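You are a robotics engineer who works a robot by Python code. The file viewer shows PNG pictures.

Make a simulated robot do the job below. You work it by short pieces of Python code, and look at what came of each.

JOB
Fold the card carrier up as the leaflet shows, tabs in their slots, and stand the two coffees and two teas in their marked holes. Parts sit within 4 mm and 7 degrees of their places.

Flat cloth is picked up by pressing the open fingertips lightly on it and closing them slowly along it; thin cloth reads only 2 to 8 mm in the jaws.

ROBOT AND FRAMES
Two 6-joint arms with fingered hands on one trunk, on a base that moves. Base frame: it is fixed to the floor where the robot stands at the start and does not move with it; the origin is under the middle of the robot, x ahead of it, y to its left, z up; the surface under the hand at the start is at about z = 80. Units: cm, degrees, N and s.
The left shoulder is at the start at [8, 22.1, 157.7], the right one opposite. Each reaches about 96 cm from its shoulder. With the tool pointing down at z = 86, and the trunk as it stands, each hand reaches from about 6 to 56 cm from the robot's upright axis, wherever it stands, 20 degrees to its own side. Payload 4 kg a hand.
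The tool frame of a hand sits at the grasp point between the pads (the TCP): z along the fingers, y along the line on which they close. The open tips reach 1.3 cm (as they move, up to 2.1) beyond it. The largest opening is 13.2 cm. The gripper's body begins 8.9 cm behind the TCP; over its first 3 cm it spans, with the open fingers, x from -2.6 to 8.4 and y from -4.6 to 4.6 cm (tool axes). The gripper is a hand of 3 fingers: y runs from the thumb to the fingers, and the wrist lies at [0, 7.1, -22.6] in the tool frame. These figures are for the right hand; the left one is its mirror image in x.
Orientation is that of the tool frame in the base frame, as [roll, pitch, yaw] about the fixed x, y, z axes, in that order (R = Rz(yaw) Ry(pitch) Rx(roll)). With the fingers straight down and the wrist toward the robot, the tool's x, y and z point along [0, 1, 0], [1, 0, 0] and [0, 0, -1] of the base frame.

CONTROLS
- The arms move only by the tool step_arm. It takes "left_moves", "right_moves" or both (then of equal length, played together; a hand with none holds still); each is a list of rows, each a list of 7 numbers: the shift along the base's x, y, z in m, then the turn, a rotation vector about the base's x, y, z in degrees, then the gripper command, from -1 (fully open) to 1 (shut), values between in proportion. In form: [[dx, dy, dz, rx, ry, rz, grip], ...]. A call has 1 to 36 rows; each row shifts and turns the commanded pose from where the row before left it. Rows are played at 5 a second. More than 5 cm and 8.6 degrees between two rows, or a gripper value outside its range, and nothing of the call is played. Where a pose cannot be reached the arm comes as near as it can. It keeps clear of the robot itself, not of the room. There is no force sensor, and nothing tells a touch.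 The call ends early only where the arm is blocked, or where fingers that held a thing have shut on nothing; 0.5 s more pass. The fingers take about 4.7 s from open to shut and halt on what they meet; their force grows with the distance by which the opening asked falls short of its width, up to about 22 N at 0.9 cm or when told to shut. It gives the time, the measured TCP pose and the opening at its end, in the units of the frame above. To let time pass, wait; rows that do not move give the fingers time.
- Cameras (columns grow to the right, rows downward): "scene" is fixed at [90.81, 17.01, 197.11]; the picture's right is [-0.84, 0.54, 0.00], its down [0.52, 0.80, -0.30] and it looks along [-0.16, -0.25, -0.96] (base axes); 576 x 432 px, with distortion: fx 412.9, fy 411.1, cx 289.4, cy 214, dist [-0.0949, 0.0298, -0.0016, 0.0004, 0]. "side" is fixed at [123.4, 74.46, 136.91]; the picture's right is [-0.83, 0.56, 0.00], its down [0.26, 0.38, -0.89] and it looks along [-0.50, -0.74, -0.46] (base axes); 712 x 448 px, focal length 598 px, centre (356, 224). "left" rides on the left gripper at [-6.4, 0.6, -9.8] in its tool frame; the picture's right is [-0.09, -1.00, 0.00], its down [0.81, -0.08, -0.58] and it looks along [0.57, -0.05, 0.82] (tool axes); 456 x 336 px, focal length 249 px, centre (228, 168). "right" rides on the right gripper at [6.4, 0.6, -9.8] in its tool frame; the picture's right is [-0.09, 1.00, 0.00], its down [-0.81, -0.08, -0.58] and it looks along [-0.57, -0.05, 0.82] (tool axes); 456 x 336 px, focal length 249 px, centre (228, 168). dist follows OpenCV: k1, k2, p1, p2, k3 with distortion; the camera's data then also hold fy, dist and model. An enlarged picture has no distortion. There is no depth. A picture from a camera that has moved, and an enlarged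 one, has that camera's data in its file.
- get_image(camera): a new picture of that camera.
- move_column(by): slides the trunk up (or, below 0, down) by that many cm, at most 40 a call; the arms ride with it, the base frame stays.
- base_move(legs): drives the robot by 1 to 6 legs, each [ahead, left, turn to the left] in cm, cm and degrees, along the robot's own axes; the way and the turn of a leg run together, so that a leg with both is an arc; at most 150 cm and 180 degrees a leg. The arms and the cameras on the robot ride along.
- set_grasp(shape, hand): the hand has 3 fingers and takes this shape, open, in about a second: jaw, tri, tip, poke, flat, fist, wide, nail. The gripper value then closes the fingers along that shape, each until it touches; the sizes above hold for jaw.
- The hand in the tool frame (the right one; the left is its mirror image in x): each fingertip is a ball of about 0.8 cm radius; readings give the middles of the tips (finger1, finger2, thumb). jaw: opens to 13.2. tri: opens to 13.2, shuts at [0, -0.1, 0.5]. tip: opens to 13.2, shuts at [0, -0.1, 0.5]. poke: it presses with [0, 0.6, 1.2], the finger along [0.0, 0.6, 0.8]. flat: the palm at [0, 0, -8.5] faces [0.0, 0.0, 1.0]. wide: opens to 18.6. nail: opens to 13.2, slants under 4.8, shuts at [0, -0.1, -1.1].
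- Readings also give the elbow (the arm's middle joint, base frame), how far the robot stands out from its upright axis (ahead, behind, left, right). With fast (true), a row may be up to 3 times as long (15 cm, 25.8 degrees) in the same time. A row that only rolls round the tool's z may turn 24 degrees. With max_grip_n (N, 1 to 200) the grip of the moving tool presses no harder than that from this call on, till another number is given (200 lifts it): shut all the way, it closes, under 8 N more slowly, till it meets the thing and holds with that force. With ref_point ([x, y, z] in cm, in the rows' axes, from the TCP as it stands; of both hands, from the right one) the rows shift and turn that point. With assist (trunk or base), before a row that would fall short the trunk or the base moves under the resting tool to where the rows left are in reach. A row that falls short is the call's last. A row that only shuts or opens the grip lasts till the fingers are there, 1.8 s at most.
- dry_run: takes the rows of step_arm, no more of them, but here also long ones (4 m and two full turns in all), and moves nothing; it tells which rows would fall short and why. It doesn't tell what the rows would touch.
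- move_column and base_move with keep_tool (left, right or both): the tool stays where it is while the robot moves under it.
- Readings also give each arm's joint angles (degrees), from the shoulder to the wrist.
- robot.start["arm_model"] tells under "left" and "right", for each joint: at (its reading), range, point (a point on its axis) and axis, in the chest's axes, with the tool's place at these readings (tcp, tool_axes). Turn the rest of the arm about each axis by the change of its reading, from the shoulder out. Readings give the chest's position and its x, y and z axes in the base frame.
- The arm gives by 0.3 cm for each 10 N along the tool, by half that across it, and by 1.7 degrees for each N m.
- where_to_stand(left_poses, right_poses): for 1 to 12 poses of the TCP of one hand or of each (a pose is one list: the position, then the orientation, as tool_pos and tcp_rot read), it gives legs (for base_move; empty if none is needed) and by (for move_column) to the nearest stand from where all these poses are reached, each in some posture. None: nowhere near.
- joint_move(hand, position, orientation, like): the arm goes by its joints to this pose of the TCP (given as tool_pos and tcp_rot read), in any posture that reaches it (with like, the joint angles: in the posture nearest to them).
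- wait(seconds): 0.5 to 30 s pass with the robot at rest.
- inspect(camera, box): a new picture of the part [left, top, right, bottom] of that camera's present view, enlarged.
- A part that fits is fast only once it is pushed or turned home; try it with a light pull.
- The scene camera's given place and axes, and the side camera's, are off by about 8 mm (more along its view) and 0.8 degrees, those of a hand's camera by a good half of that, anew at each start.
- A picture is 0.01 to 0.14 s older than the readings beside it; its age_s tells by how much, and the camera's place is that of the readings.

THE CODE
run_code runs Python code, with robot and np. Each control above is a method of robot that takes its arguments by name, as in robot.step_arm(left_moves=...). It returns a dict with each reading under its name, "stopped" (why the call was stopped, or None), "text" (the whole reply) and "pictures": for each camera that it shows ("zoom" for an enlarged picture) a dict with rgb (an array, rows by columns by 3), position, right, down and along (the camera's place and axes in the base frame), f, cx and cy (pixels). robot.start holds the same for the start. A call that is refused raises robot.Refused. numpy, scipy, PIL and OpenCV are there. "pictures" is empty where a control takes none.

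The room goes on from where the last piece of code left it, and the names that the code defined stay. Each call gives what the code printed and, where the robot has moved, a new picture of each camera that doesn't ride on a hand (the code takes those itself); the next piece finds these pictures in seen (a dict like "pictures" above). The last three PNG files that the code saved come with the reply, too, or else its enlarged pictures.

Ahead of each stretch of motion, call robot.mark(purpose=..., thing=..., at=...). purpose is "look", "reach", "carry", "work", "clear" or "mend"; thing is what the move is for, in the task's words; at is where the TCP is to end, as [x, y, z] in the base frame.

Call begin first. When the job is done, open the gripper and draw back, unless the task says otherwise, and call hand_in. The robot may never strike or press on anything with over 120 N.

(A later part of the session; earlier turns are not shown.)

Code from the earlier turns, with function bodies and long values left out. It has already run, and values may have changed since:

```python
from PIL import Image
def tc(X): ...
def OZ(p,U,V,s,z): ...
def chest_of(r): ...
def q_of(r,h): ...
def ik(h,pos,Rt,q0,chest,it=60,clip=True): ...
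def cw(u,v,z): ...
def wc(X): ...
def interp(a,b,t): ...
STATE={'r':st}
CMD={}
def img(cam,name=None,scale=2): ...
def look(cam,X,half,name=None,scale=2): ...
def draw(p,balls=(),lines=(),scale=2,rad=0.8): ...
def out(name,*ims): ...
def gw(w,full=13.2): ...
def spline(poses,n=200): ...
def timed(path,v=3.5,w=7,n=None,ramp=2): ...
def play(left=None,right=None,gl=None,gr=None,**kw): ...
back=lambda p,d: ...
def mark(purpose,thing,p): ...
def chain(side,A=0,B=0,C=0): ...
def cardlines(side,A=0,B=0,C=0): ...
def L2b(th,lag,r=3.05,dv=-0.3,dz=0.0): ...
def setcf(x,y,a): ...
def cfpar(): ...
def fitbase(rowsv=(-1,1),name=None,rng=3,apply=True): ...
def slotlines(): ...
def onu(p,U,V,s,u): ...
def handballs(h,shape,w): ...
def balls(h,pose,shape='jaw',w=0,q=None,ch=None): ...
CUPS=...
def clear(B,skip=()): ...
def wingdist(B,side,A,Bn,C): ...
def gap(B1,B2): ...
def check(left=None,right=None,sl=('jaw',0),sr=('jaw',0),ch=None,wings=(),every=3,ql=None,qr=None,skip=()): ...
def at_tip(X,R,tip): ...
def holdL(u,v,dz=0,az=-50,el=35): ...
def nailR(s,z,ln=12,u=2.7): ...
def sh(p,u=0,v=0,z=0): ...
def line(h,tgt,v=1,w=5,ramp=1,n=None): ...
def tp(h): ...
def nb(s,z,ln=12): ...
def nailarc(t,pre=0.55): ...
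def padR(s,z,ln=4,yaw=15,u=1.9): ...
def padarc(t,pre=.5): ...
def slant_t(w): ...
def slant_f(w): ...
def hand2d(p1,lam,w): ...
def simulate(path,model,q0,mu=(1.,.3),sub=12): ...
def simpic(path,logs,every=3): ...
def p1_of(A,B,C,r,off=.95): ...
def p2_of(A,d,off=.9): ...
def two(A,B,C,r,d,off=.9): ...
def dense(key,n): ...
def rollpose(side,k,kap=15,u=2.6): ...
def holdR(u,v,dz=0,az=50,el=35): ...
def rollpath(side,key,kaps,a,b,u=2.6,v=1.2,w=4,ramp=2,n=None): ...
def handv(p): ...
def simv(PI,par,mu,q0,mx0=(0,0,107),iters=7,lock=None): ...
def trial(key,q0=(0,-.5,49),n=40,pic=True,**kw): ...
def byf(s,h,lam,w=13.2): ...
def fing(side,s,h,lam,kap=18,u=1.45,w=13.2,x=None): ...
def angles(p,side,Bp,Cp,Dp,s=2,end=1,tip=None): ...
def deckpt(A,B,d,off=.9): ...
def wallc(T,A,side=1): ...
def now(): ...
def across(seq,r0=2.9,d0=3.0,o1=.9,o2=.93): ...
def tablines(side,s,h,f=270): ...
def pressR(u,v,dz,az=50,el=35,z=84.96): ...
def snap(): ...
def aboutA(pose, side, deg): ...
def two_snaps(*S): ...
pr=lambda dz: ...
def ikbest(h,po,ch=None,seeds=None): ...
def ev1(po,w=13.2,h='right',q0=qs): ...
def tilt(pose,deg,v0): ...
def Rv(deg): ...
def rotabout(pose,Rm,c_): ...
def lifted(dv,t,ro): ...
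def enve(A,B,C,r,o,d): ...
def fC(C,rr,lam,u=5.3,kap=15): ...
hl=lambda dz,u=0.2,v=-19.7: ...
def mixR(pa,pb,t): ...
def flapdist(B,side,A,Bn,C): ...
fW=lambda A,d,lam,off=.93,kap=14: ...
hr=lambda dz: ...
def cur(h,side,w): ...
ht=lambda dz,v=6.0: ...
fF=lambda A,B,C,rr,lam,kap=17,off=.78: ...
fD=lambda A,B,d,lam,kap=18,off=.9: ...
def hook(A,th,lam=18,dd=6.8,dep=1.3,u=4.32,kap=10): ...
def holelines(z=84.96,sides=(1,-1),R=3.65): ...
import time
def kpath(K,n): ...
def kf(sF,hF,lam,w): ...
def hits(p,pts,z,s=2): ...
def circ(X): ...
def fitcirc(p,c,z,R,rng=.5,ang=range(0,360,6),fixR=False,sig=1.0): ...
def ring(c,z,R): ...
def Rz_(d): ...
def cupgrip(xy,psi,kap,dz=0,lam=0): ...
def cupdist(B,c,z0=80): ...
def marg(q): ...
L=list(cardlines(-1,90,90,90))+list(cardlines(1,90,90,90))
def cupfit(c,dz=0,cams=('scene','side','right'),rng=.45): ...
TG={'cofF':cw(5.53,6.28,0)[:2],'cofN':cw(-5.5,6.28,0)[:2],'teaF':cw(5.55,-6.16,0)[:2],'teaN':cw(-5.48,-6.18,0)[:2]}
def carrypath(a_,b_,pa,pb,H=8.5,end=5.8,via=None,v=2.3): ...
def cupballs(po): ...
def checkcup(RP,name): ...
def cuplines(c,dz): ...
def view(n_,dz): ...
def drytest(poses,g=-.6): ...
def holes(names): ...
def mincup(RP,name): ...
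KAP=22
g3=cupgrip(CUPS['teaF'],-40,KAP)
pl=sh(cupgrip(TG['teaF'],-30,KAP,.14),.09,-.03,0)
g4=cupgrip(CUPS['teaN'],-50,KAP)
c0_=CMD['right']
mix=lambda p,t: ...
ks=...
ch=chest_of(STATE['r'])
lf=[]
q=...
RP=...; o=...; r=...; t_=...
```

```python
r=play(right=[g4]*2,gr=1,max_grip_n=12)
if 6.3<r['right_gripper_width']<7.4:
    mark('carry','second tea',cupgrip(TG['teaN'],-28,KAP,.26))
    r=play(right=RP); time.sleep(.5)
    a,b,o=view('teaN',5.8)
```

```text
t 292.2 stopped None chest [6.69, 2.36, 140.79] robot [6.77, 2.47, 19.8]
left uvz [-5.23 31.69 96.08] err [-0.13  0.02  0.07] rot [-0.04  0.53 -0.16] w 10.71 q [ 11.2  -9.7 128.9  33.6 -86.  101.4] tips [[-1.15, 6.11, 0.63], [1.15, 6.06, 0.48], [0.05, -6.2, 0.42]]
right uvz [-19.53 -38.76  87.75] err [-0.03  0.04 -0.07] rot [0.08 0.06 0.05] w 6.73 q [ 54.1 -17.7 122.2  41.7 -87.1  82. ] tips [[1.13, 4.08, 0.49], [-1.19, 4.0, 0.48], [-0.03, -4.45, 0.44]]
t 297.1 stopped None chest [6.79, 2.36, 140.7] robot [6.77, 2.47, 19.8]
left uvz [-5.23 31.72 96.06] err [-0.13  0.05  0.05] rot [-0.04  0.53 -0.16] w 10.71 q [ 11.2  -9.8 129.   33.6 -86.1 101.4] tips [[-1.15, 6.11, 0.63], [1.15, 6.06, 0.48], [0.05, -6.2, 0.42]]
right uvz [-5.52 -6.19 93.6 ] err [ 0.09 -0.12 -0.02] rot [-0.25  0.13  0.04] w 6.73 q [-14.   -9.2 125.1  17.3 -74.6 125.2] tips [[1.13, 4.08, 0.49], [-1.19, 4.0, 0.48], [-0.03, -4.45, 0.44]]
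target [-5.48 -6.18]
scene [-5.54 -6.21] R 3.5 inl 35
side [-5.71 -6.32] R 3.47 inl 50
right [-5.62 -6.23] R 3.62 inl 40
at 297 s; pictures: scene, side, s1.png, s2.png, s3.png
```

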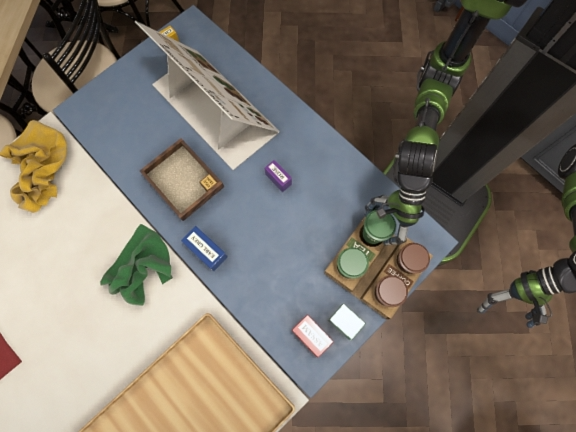

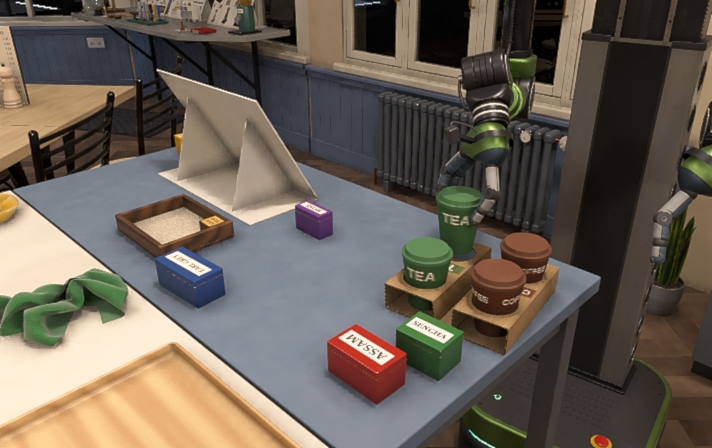

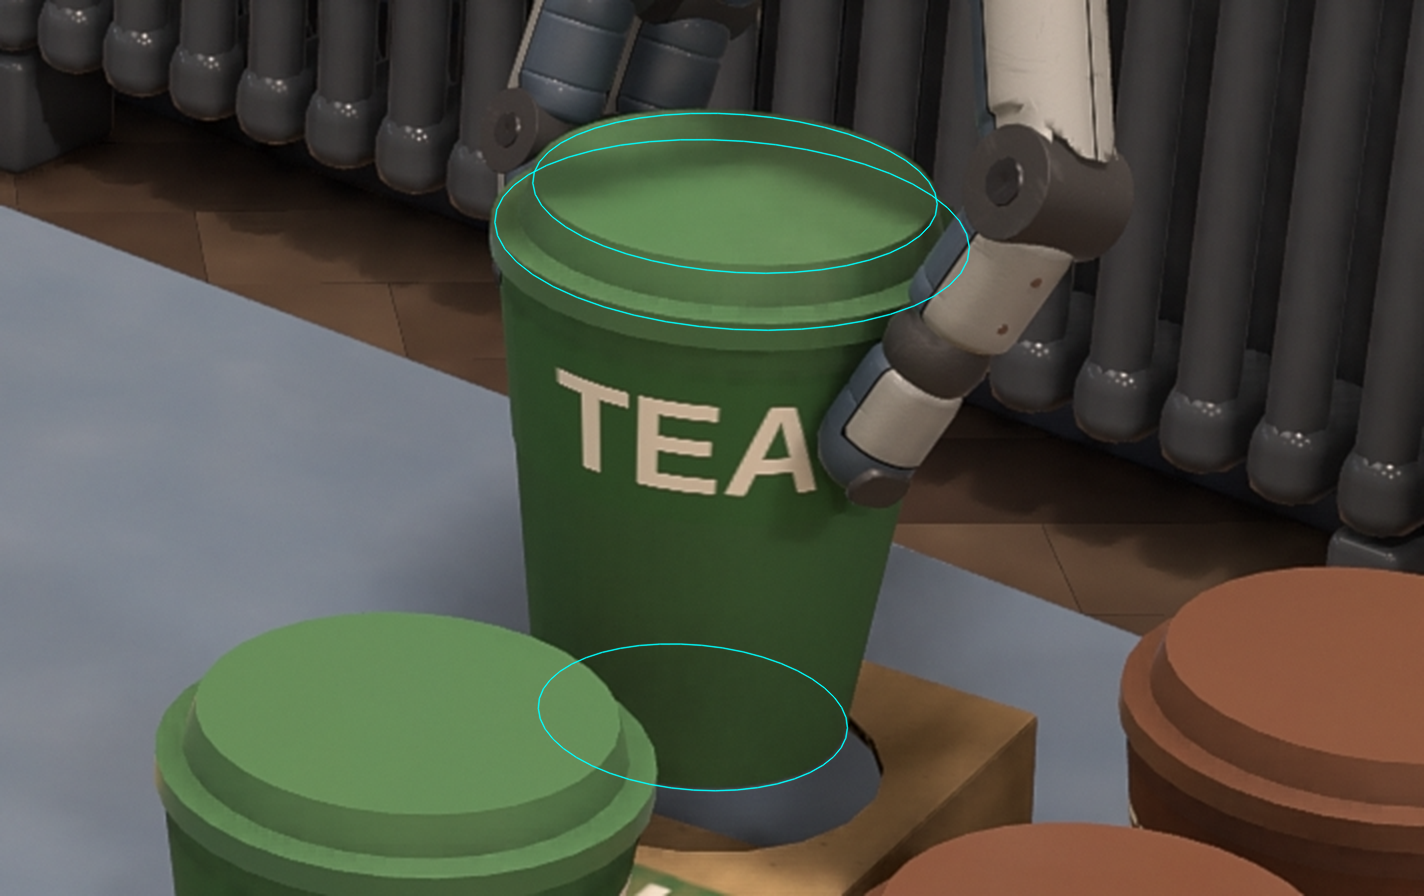

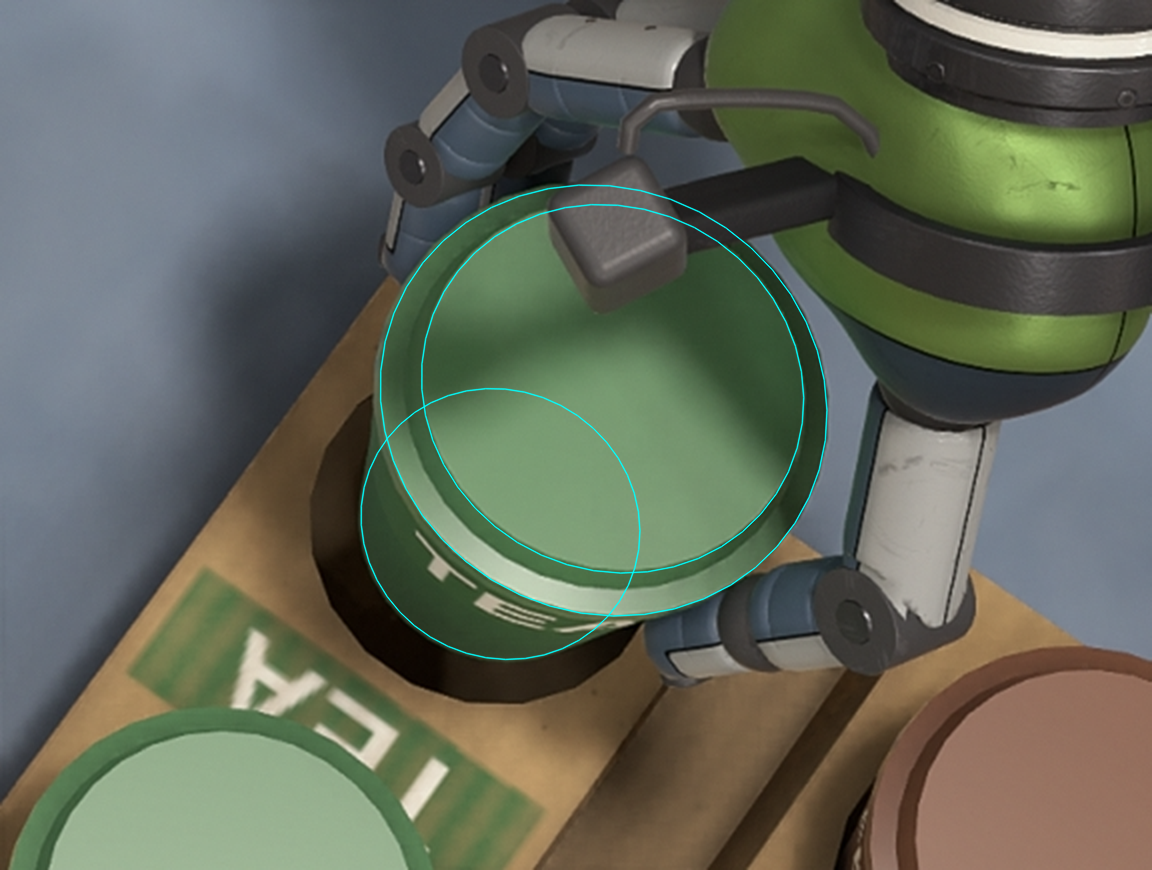

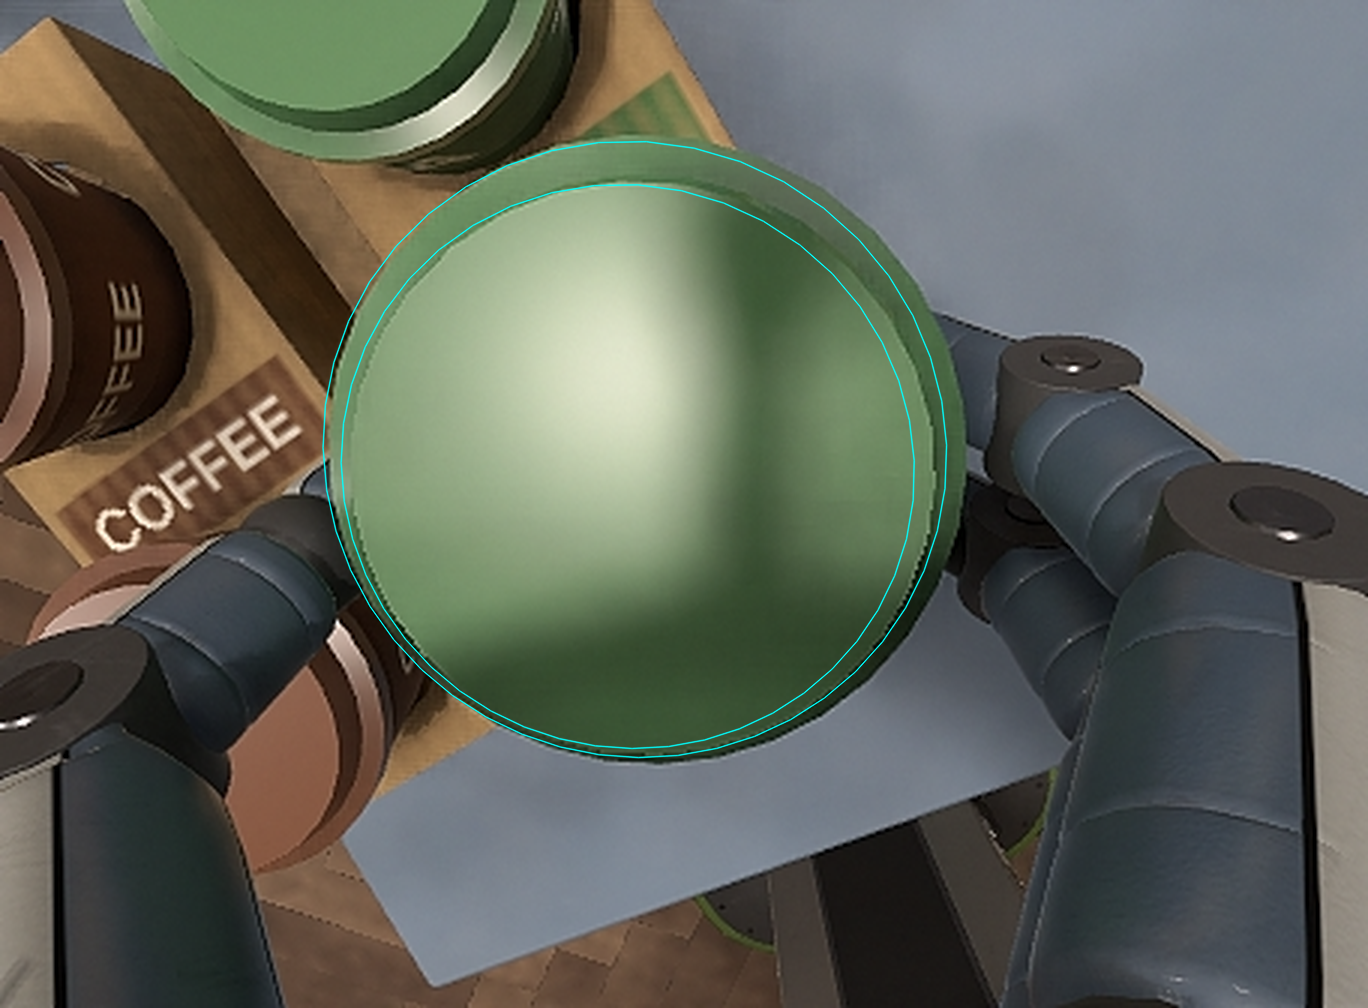

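```python
pl=sh(cupgrip(TG['teaN'],-28,KAP,.12),.02,-.01,0)
RP=timed(spline([CMD['right'],sh(pl,0,0,3),pl]),v=1.1,ramp=3); print(len(RP))
r=play(right=RP)
time.sleep(.4)
a,b,o=view('teaN',.26)
CUPS['teaN']=o['scene'][0][:2]
c0_=CMD['right']
ks=[c0_,sh(c0_,-.4,0,3.6),sh(c0_,-1.5,-3.5,7.5),sh(c0_,-3,-18,11)]
RP=timed(spline(ks),v=3,w=5,ramp=4); print(len(RP))
check(None,RP,sl=('jaw',10.6),sr=('jaw',11),wings=[(1,90,90,90),(-1,87.3,93,87)],every=2)
t_=drytest(RP); print(t_)
print([float(round(min(clear(balls('right',p,'jaw',11)).values()),1)) for p in RP])
```

```text
9
t 299.2 stopped None chest [6.78, 2.34, 140.7] robot [6.77, 2.47, 19.8]
left uvz [-5.23 31.71 96.07] err [-0.13  0.05  0.06] rot [-0.04  0.53 -0.16] w 10.71 q [ 11.2  -9.8 129.   33.6 -86.1 101.4] tips [[-1.15, 6.11, 0.63], [1.15, 6.06, 0.48], [0.05, -6.2, 0.42]]
right uvz [-5.74 -6.05 88.12] err [-0.14  0.03  0.18] rot [-0.25  0.13  0.04] w 6.73 q [-14.2 -11.4 117.6  18.3 -65.4 122.2] tips [[1.13, 4.08, 0.49], [-1.19, 4.0, 0.48], [-0.03, -4.45, 0.44]]
target [-5.48 -6.18]
scene [-5.6  -6.08] R 3.5 inl 37
side [-5.83 -6.23] R 3.49 inl 37
right [-5.61 -6.17] R 3.6 inl 39
13
0 r [-5.6 -6.1 88.5] q[-14 -11 117  19 -66 122] e0.0 teaN 1.3 low 86.8 w1 2.9 w-1 1.9 |  gap 24.1
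2 r [-5.9 -6.1 91.2] q[-14 -10 121  18 -70 124] e0.0 teaN 1.6 low 89.5 w1 5.4 w-1 4.5 |  gap 23.5
4 r [-6.9 -8.7 94.9] q[-10 -11 128  20 -78 122] e0.0 teaN 3.3 low 93.2 w1 9.8 w-1 8.7 |  gap 25.7
6 r [ -7.7 -13.5  97.1] q[  0 -11 133  26 -85 116] e0.0 teaN 5.6 low 95.4 w1 14.3 w-1 11.0 |  gap 30.6
8 r [ -8.3 -18.7  98.5] q[ 11 -10 134  32 -91 109] e0.0 teaN 7.7 low 96.8 w1 18.9 w-1 12.5 |  gap 34.2
10 r [ -8.5 -22.5  98.9] q[ 19  -8 134  36 -96 105] e0.0 teaN 10.1 low 97.2 w1 22.0 w-1 14.0 |  gap 34.2
12 r [ -8.6 -24.1  98.9] q[ 22  -8 133  38 -97 103] e0.0 teaN 11.2 low 97.2 w1 23.4 w-1 14.8 |  gap 34.3
max dq 5
every row is in reach
[1.3, 1.3, 1.6, 2.2, 3.3, 4.6, 5.6, 6.4, 7.7, 9.0, 10.1, 10.8, 11.2]
at 299 s; pictures: scene, side, s1.png, s2.png, s3.png
```

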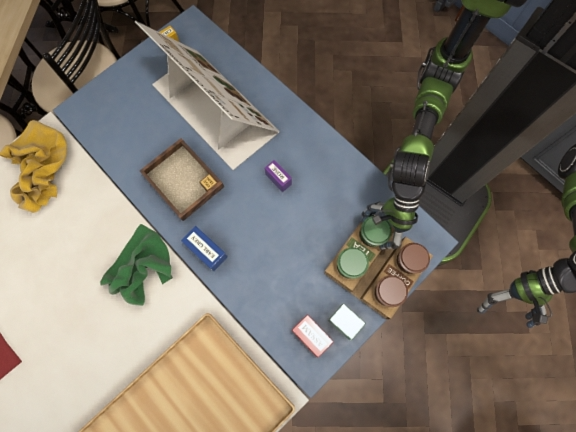

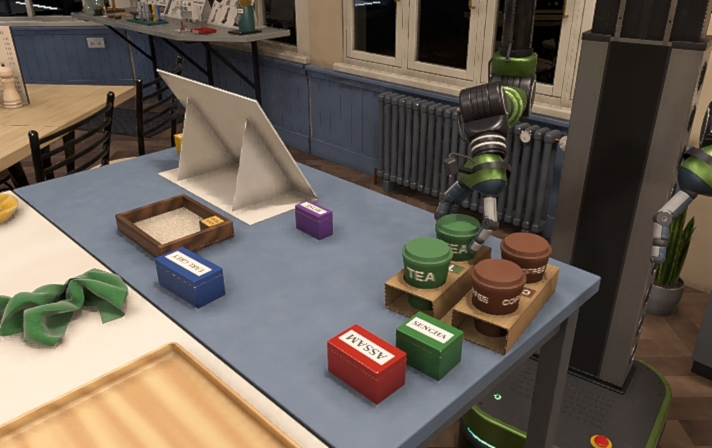

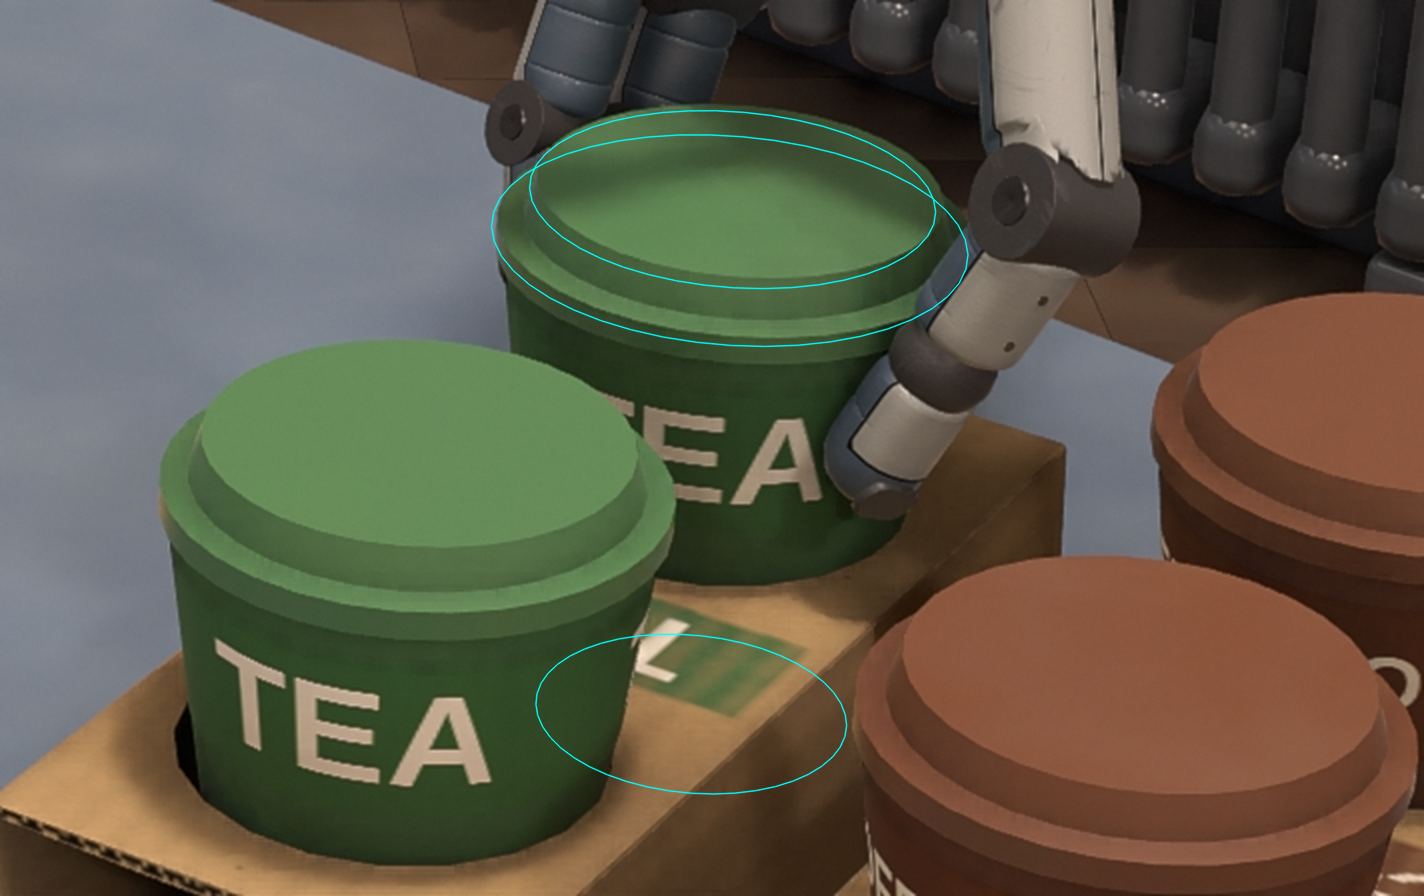

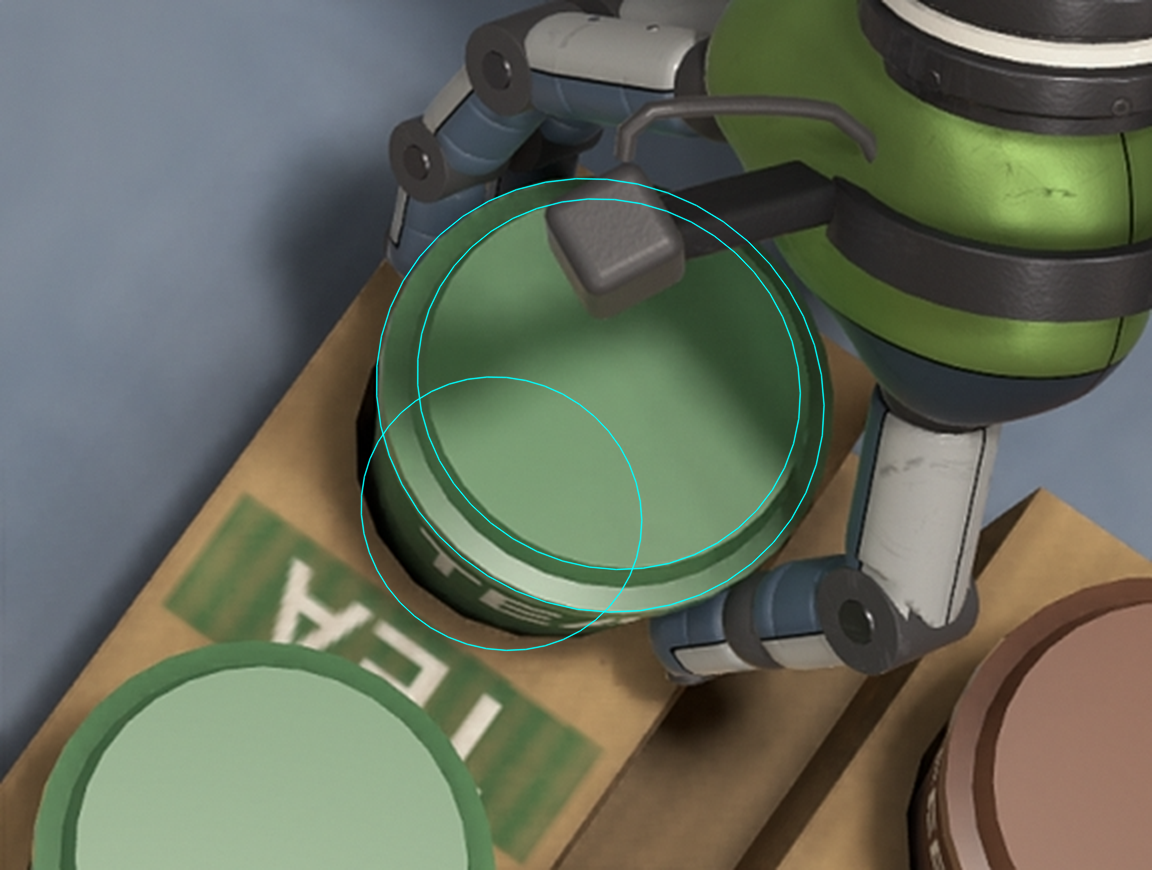

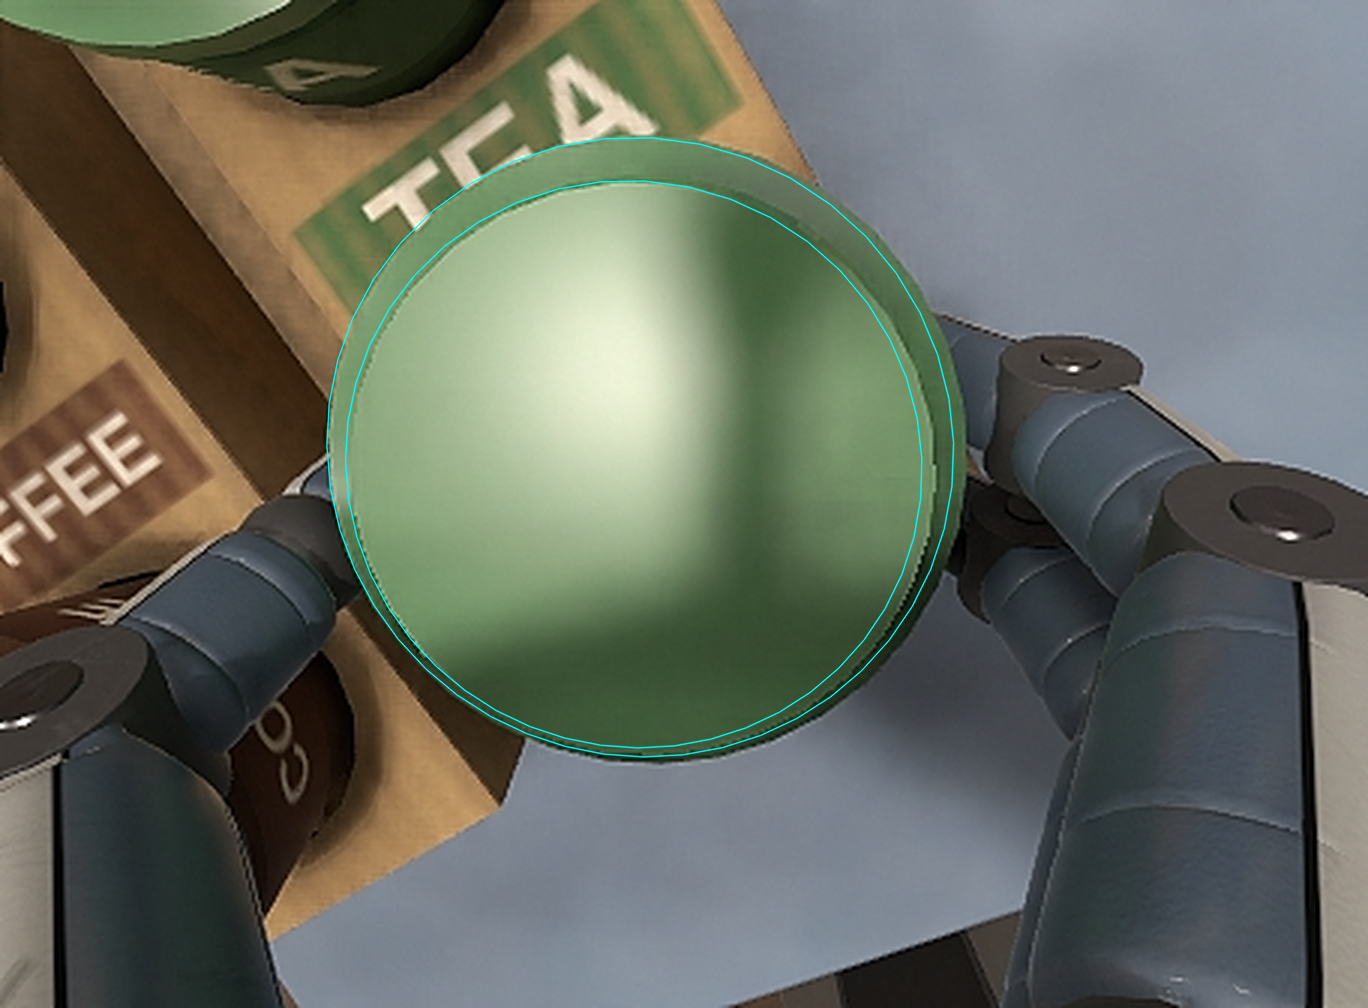

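```python
mark('clear','second tea',RP[-1])
r=play(right=[c0_],gr=gw(11))
if r['right_gripper_width']>10:
    r=play(right=RP,gr=[gw(11)]*6+[-1]*(len(RP)-6))
time.sleep(1.5)
for n_ in CUPS:
    print(n_); cupfit(CUPS[n_],.26,('scene','side'),.3)
a=look('side',cw(3,0,85),12,'s1.png',2)
b=look('scene',cw(0,0,85),16,'s2.png',2)
c=look('side',cw(10.8,0,82.5),3.2,None,2); out('s3.png',draw(c,[],L,2))
```

```text
t 300.6 stopped None chest [6.76, 2.35, 140.7] robot [6.77, 2.47, 19.8]
left uvz [-5.23 31.72 96.07] err [-0.13  0.05  0.06] rot [-0.04  0.53 -0.16] w 10.71 q [ 11.2  -9.8 129.   33.6 -86.  101.4] tips [[-1.15, 6.11, 0.63], [1.15, 6.06, 0.48], [0.05, -6.2, 0.42]]
right uvz [-5.64 -6.08 88.09] err [-0.05  0.01  0.15] rot [-0.08  0.04  0.11] w 11.02 q [-14.1 -11.5 117.5  18.4 -65.2 122. ] tips [[1.19, 6.25, 0.66], [-1.19, 6.26, 0.59], [-0.01, -6.42, 0.43]]
t 304.0 stopped None chest [6.77, 2.32, 140.7] robot [6.77, 2.47, 19.8]
left uvz [-5.23 31.7  96.07] err [-0.13  0.04  0.06] rot [-0.04  0.53 -0.16] w 10.71 q [ 11.2  -9.8 129.   33.6 -86.  101.4] tips [[-1.15, 6.11, 0.63], [1.15, 6.06, 0.48], [0.05, -6.2, 0.42]]
right uvz [ -8.73 -24.1   98.83] err [-0.13 -0.02 -0.11] rot [-0.21 -0.    0.17] w 13.15 q [ 22.2  -8.2 133.9  38.  -97.7 102.2] tips [[1.17, 7.51, 0.5], [-1.15, 7.35, 0.46], [-0.06, -7.45, 0.39]]
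cofN
scene [-5.44  6.33] R 3.5 inl 55
side [-5.59  6.28] R 3.51 inl 58
cofF
scene [5.51 6.34] R 3.5 inl 60
side [5.39 6.29] R 3.51 inl 56
teaF
scene [ 5.5 -6.1] R 3.5 inl 60
side [ 5.39 -6.18] R 3.5 inl 56
teaN
scene [-5.47 -6.08] R 3.5 inl 59
side [-5.59 -6.15] R 3.51 inl 57
at 304 s; pictures: scene, side, s1.png, s2.png, s3.png
```

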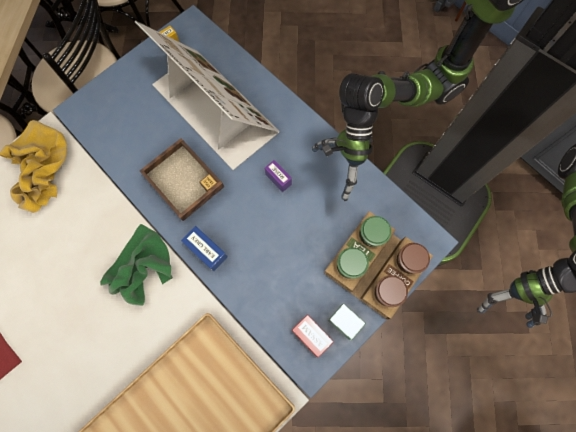

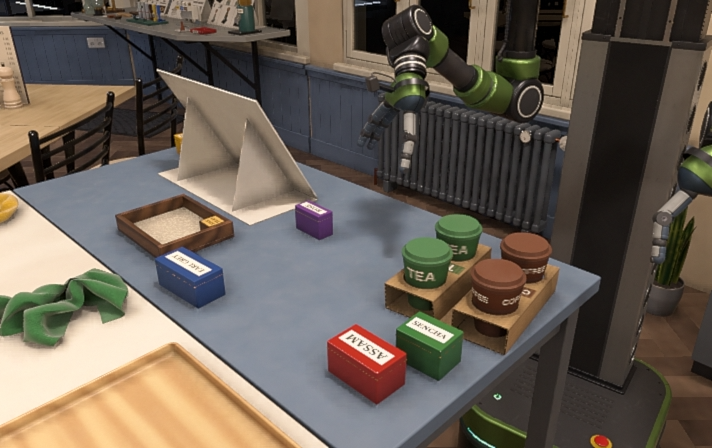

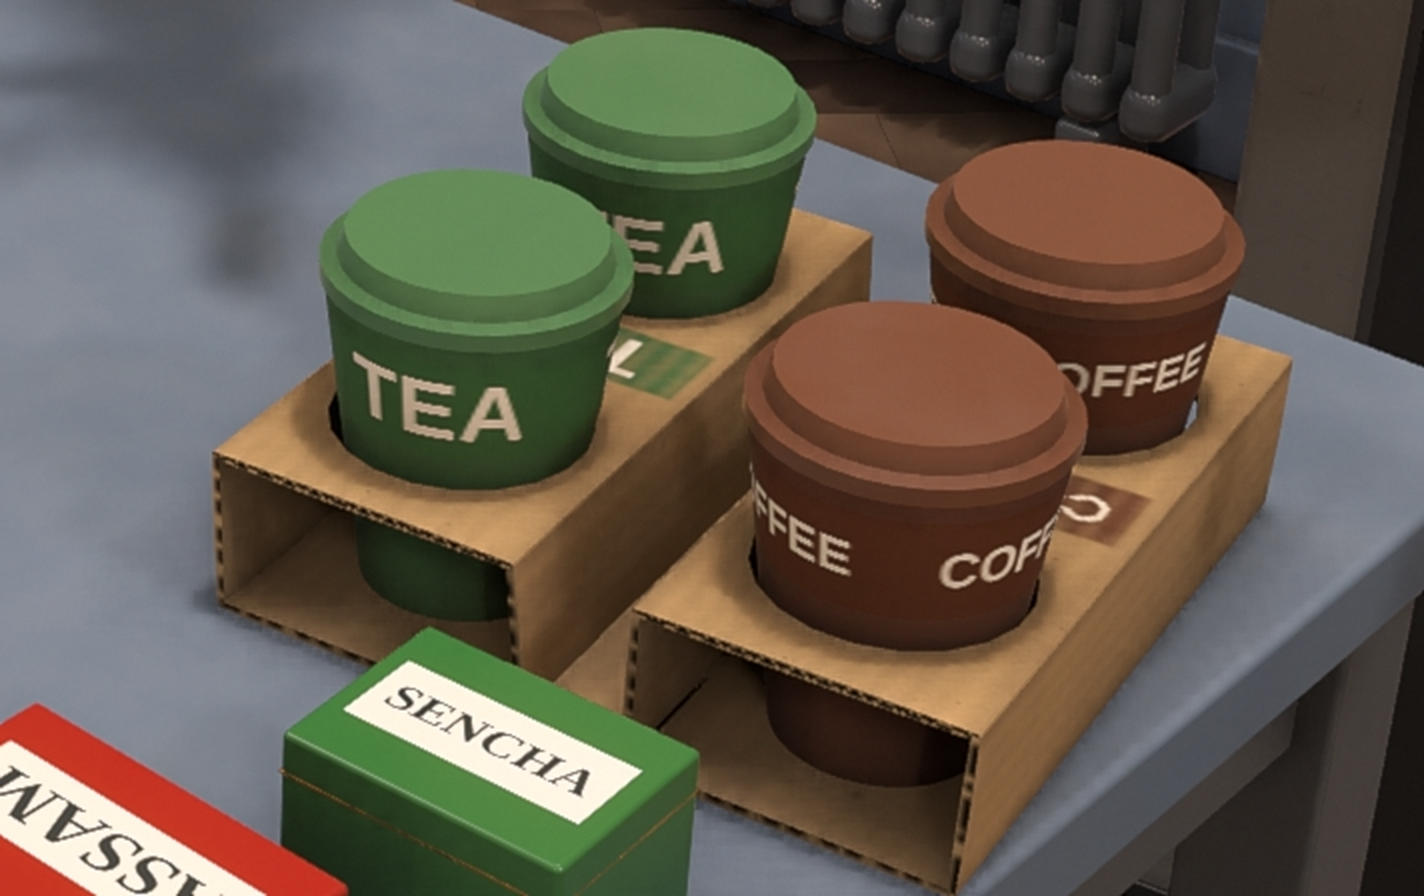

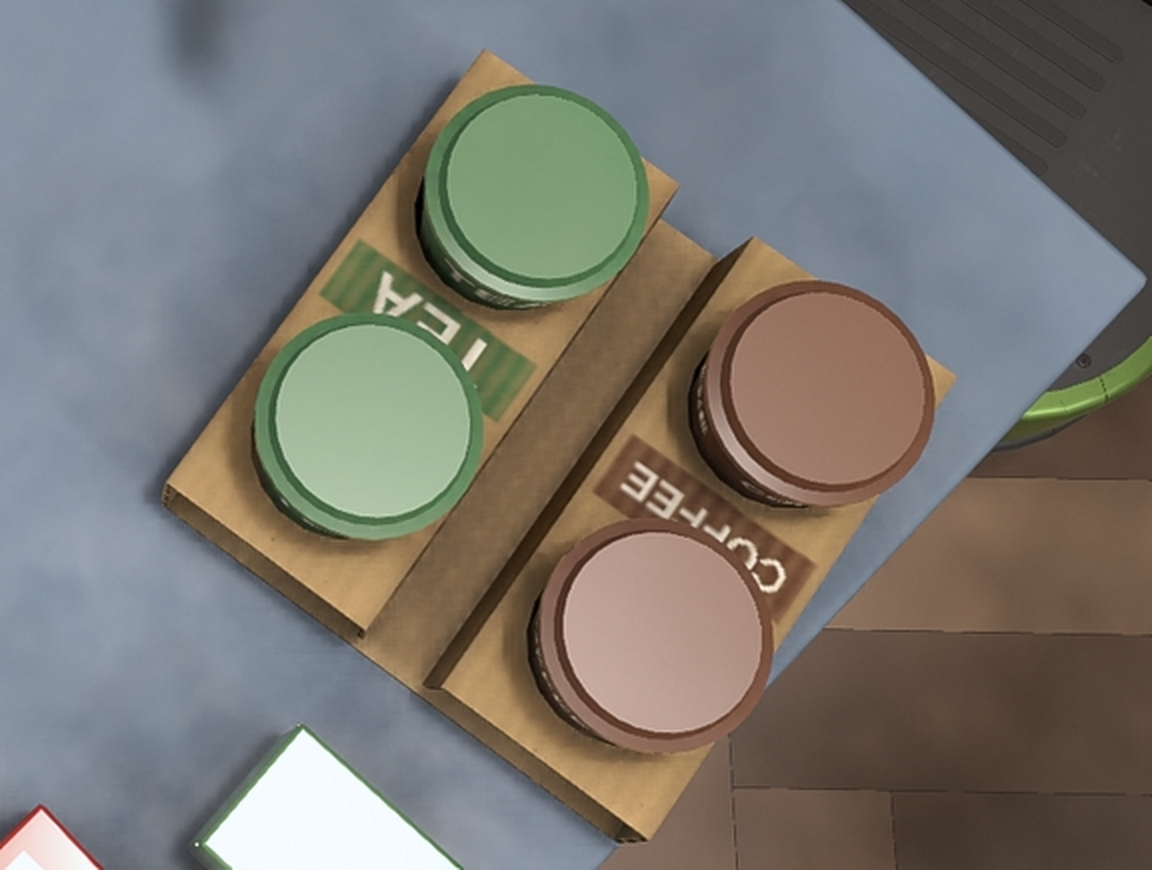

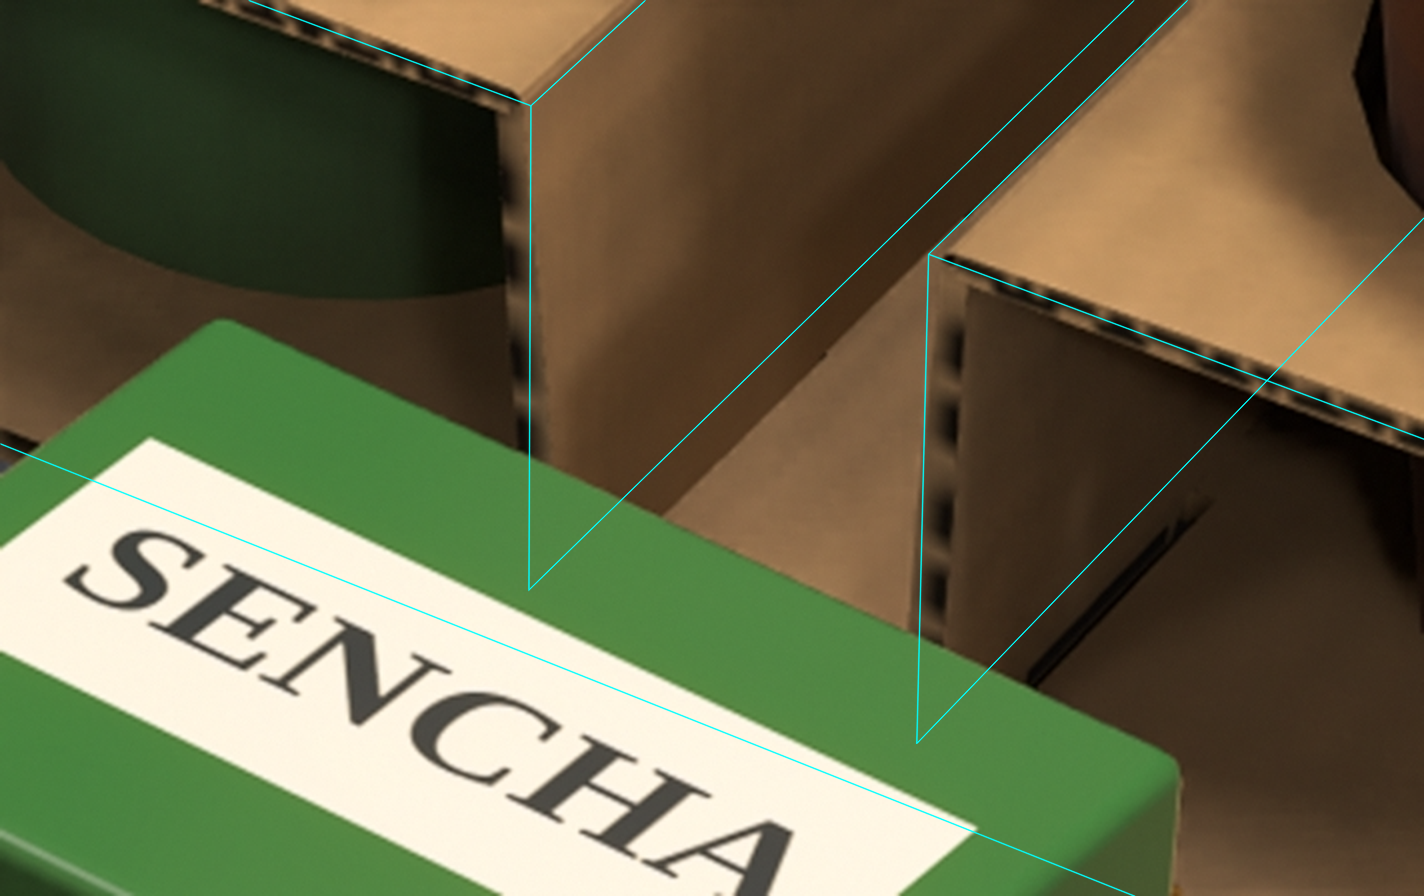

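```python
s_=img('scene'); d_=img('side')
A0=robot.start['pictures']['scene']['rgb']; B0=robot.start['pictures']['side']['rgb']
Image.fromarray(np.hstack([A0,s_['rgb']])).resize((1728,648),Image.LANCZOS).save('s1.png')
Image.fromarray(np.hstack([B0,d_['rgb']])).save('s2.png')
Image.fromarray(((A0.astype(float)+s_['rgb'])/2).astype(np.uint8)).resize((1440,1080),Image.LANCZOS).save('s3.png')
```

```text
at 304 s; pictures: s1.png, s2.png, s3.png
```

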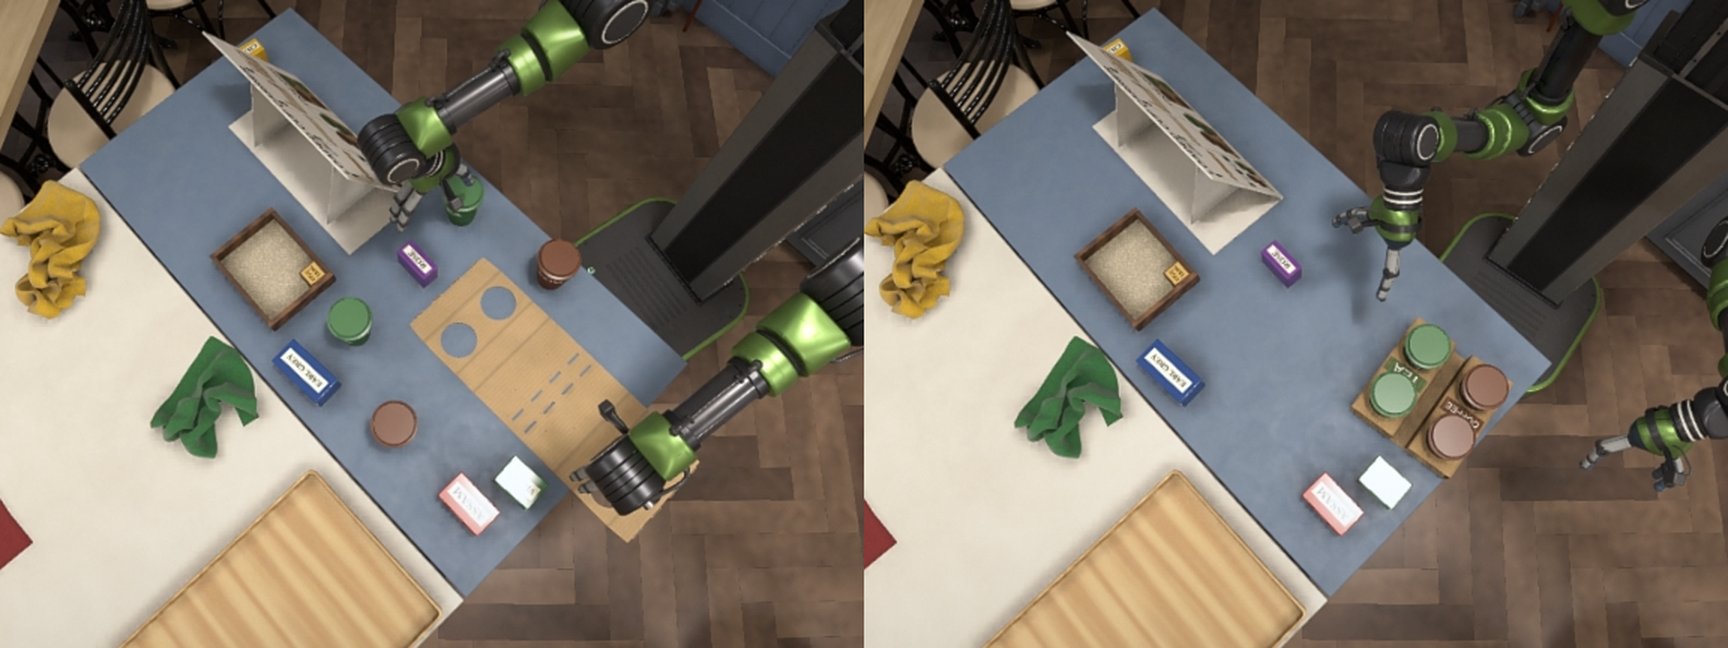

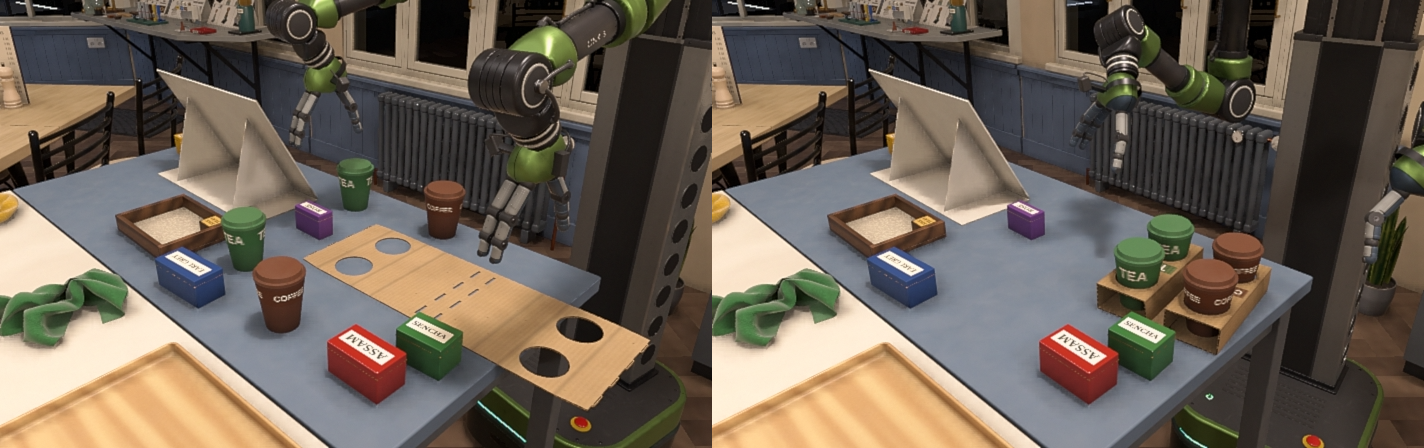

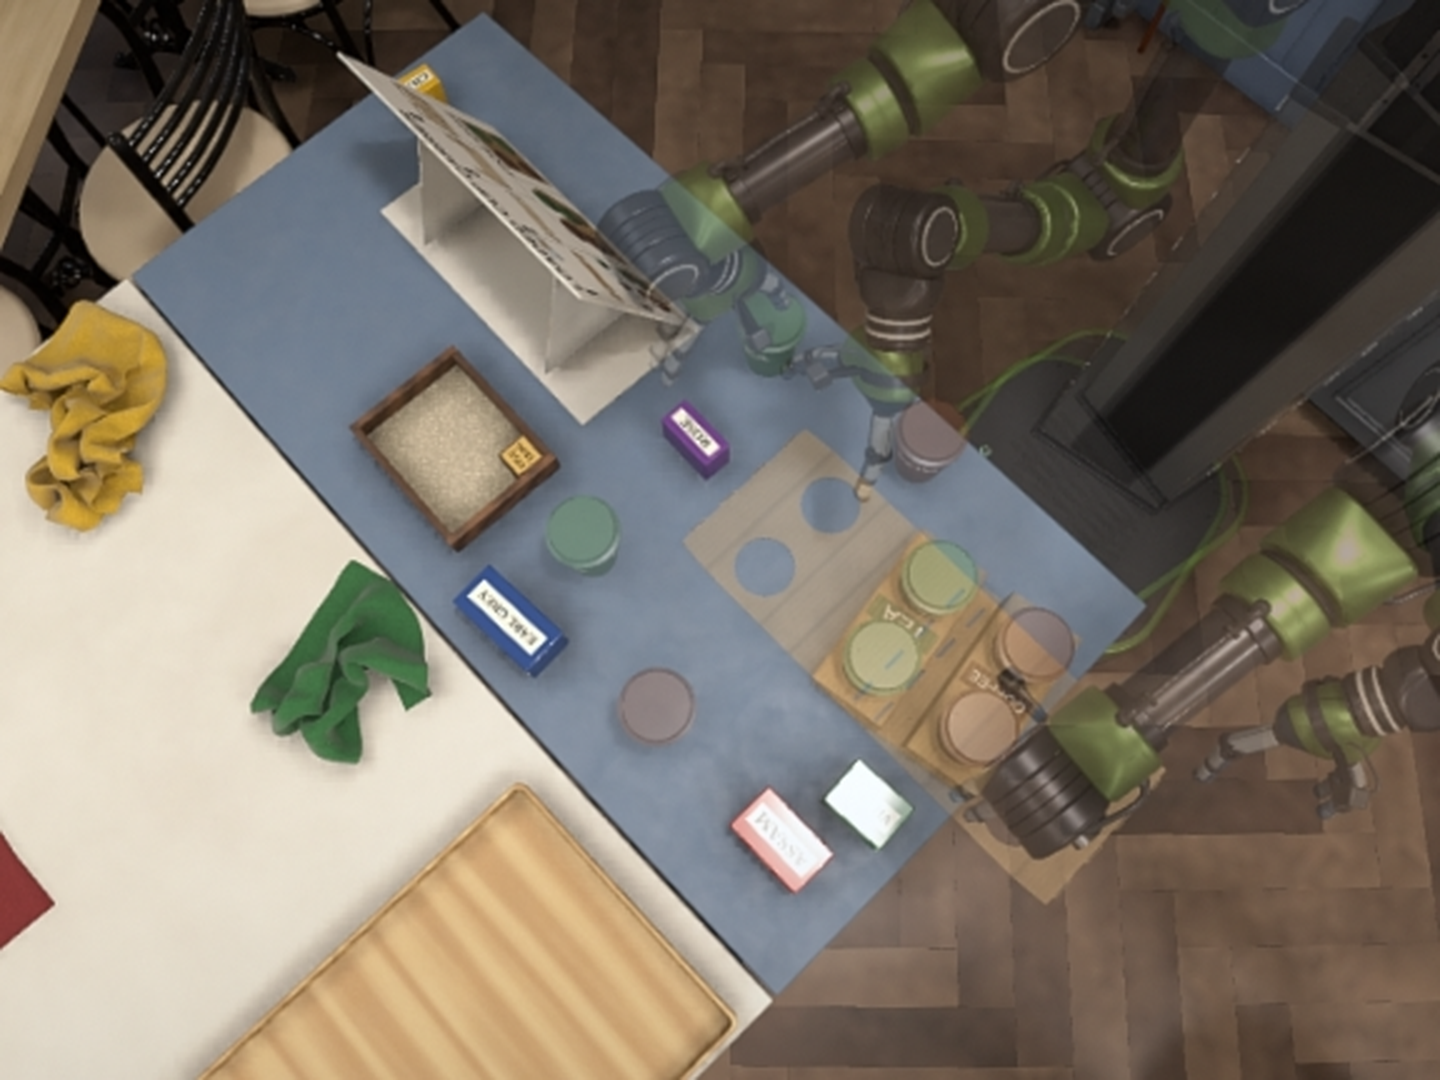

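```python
p0=dict(robot.start['pictures']['scene']); p0['cam']='scene'
sl=[(958,597),(927,628),(894,660),(862,691),(977,616),(946,648),(914,680),(881,712)]
X=np.array([OZ(p0,U,V,2.5,80.2) for U,V in sl]); print(X.round(2)); c_=X.mean(0)
d_=(X[3]-X[0]+X[7]-X[4]); print('start',c_,np.degrees(np.arctan2(d_[1],d_[0])),'now',cw(.03,.1,80.2),'moved',np.linalg.norm(c_-cw(.03,.1,80.2)))
```

```text
[[52.85  9.25 80.2 ]
 [58.09 10.27 80.2 ]
 [63.49 11.25 80.2 ]
 [68.62 12.18 80.2 ]
 [52.33 12.31 80.2 ]
 [57.62 13.39 80.2 ]
 [62.9  14.4  80.2 ]
 [68.18 15.33 80.2 ]]
start [60.51 12.3  80.2 ] 10.65403710819233 now [59.32 14.65 80.2 ] moved 2.631860542595683
at 304 s; pictures: none, as the robot has not moved
```

Request:
hand_in()

```text
Handed in.
```

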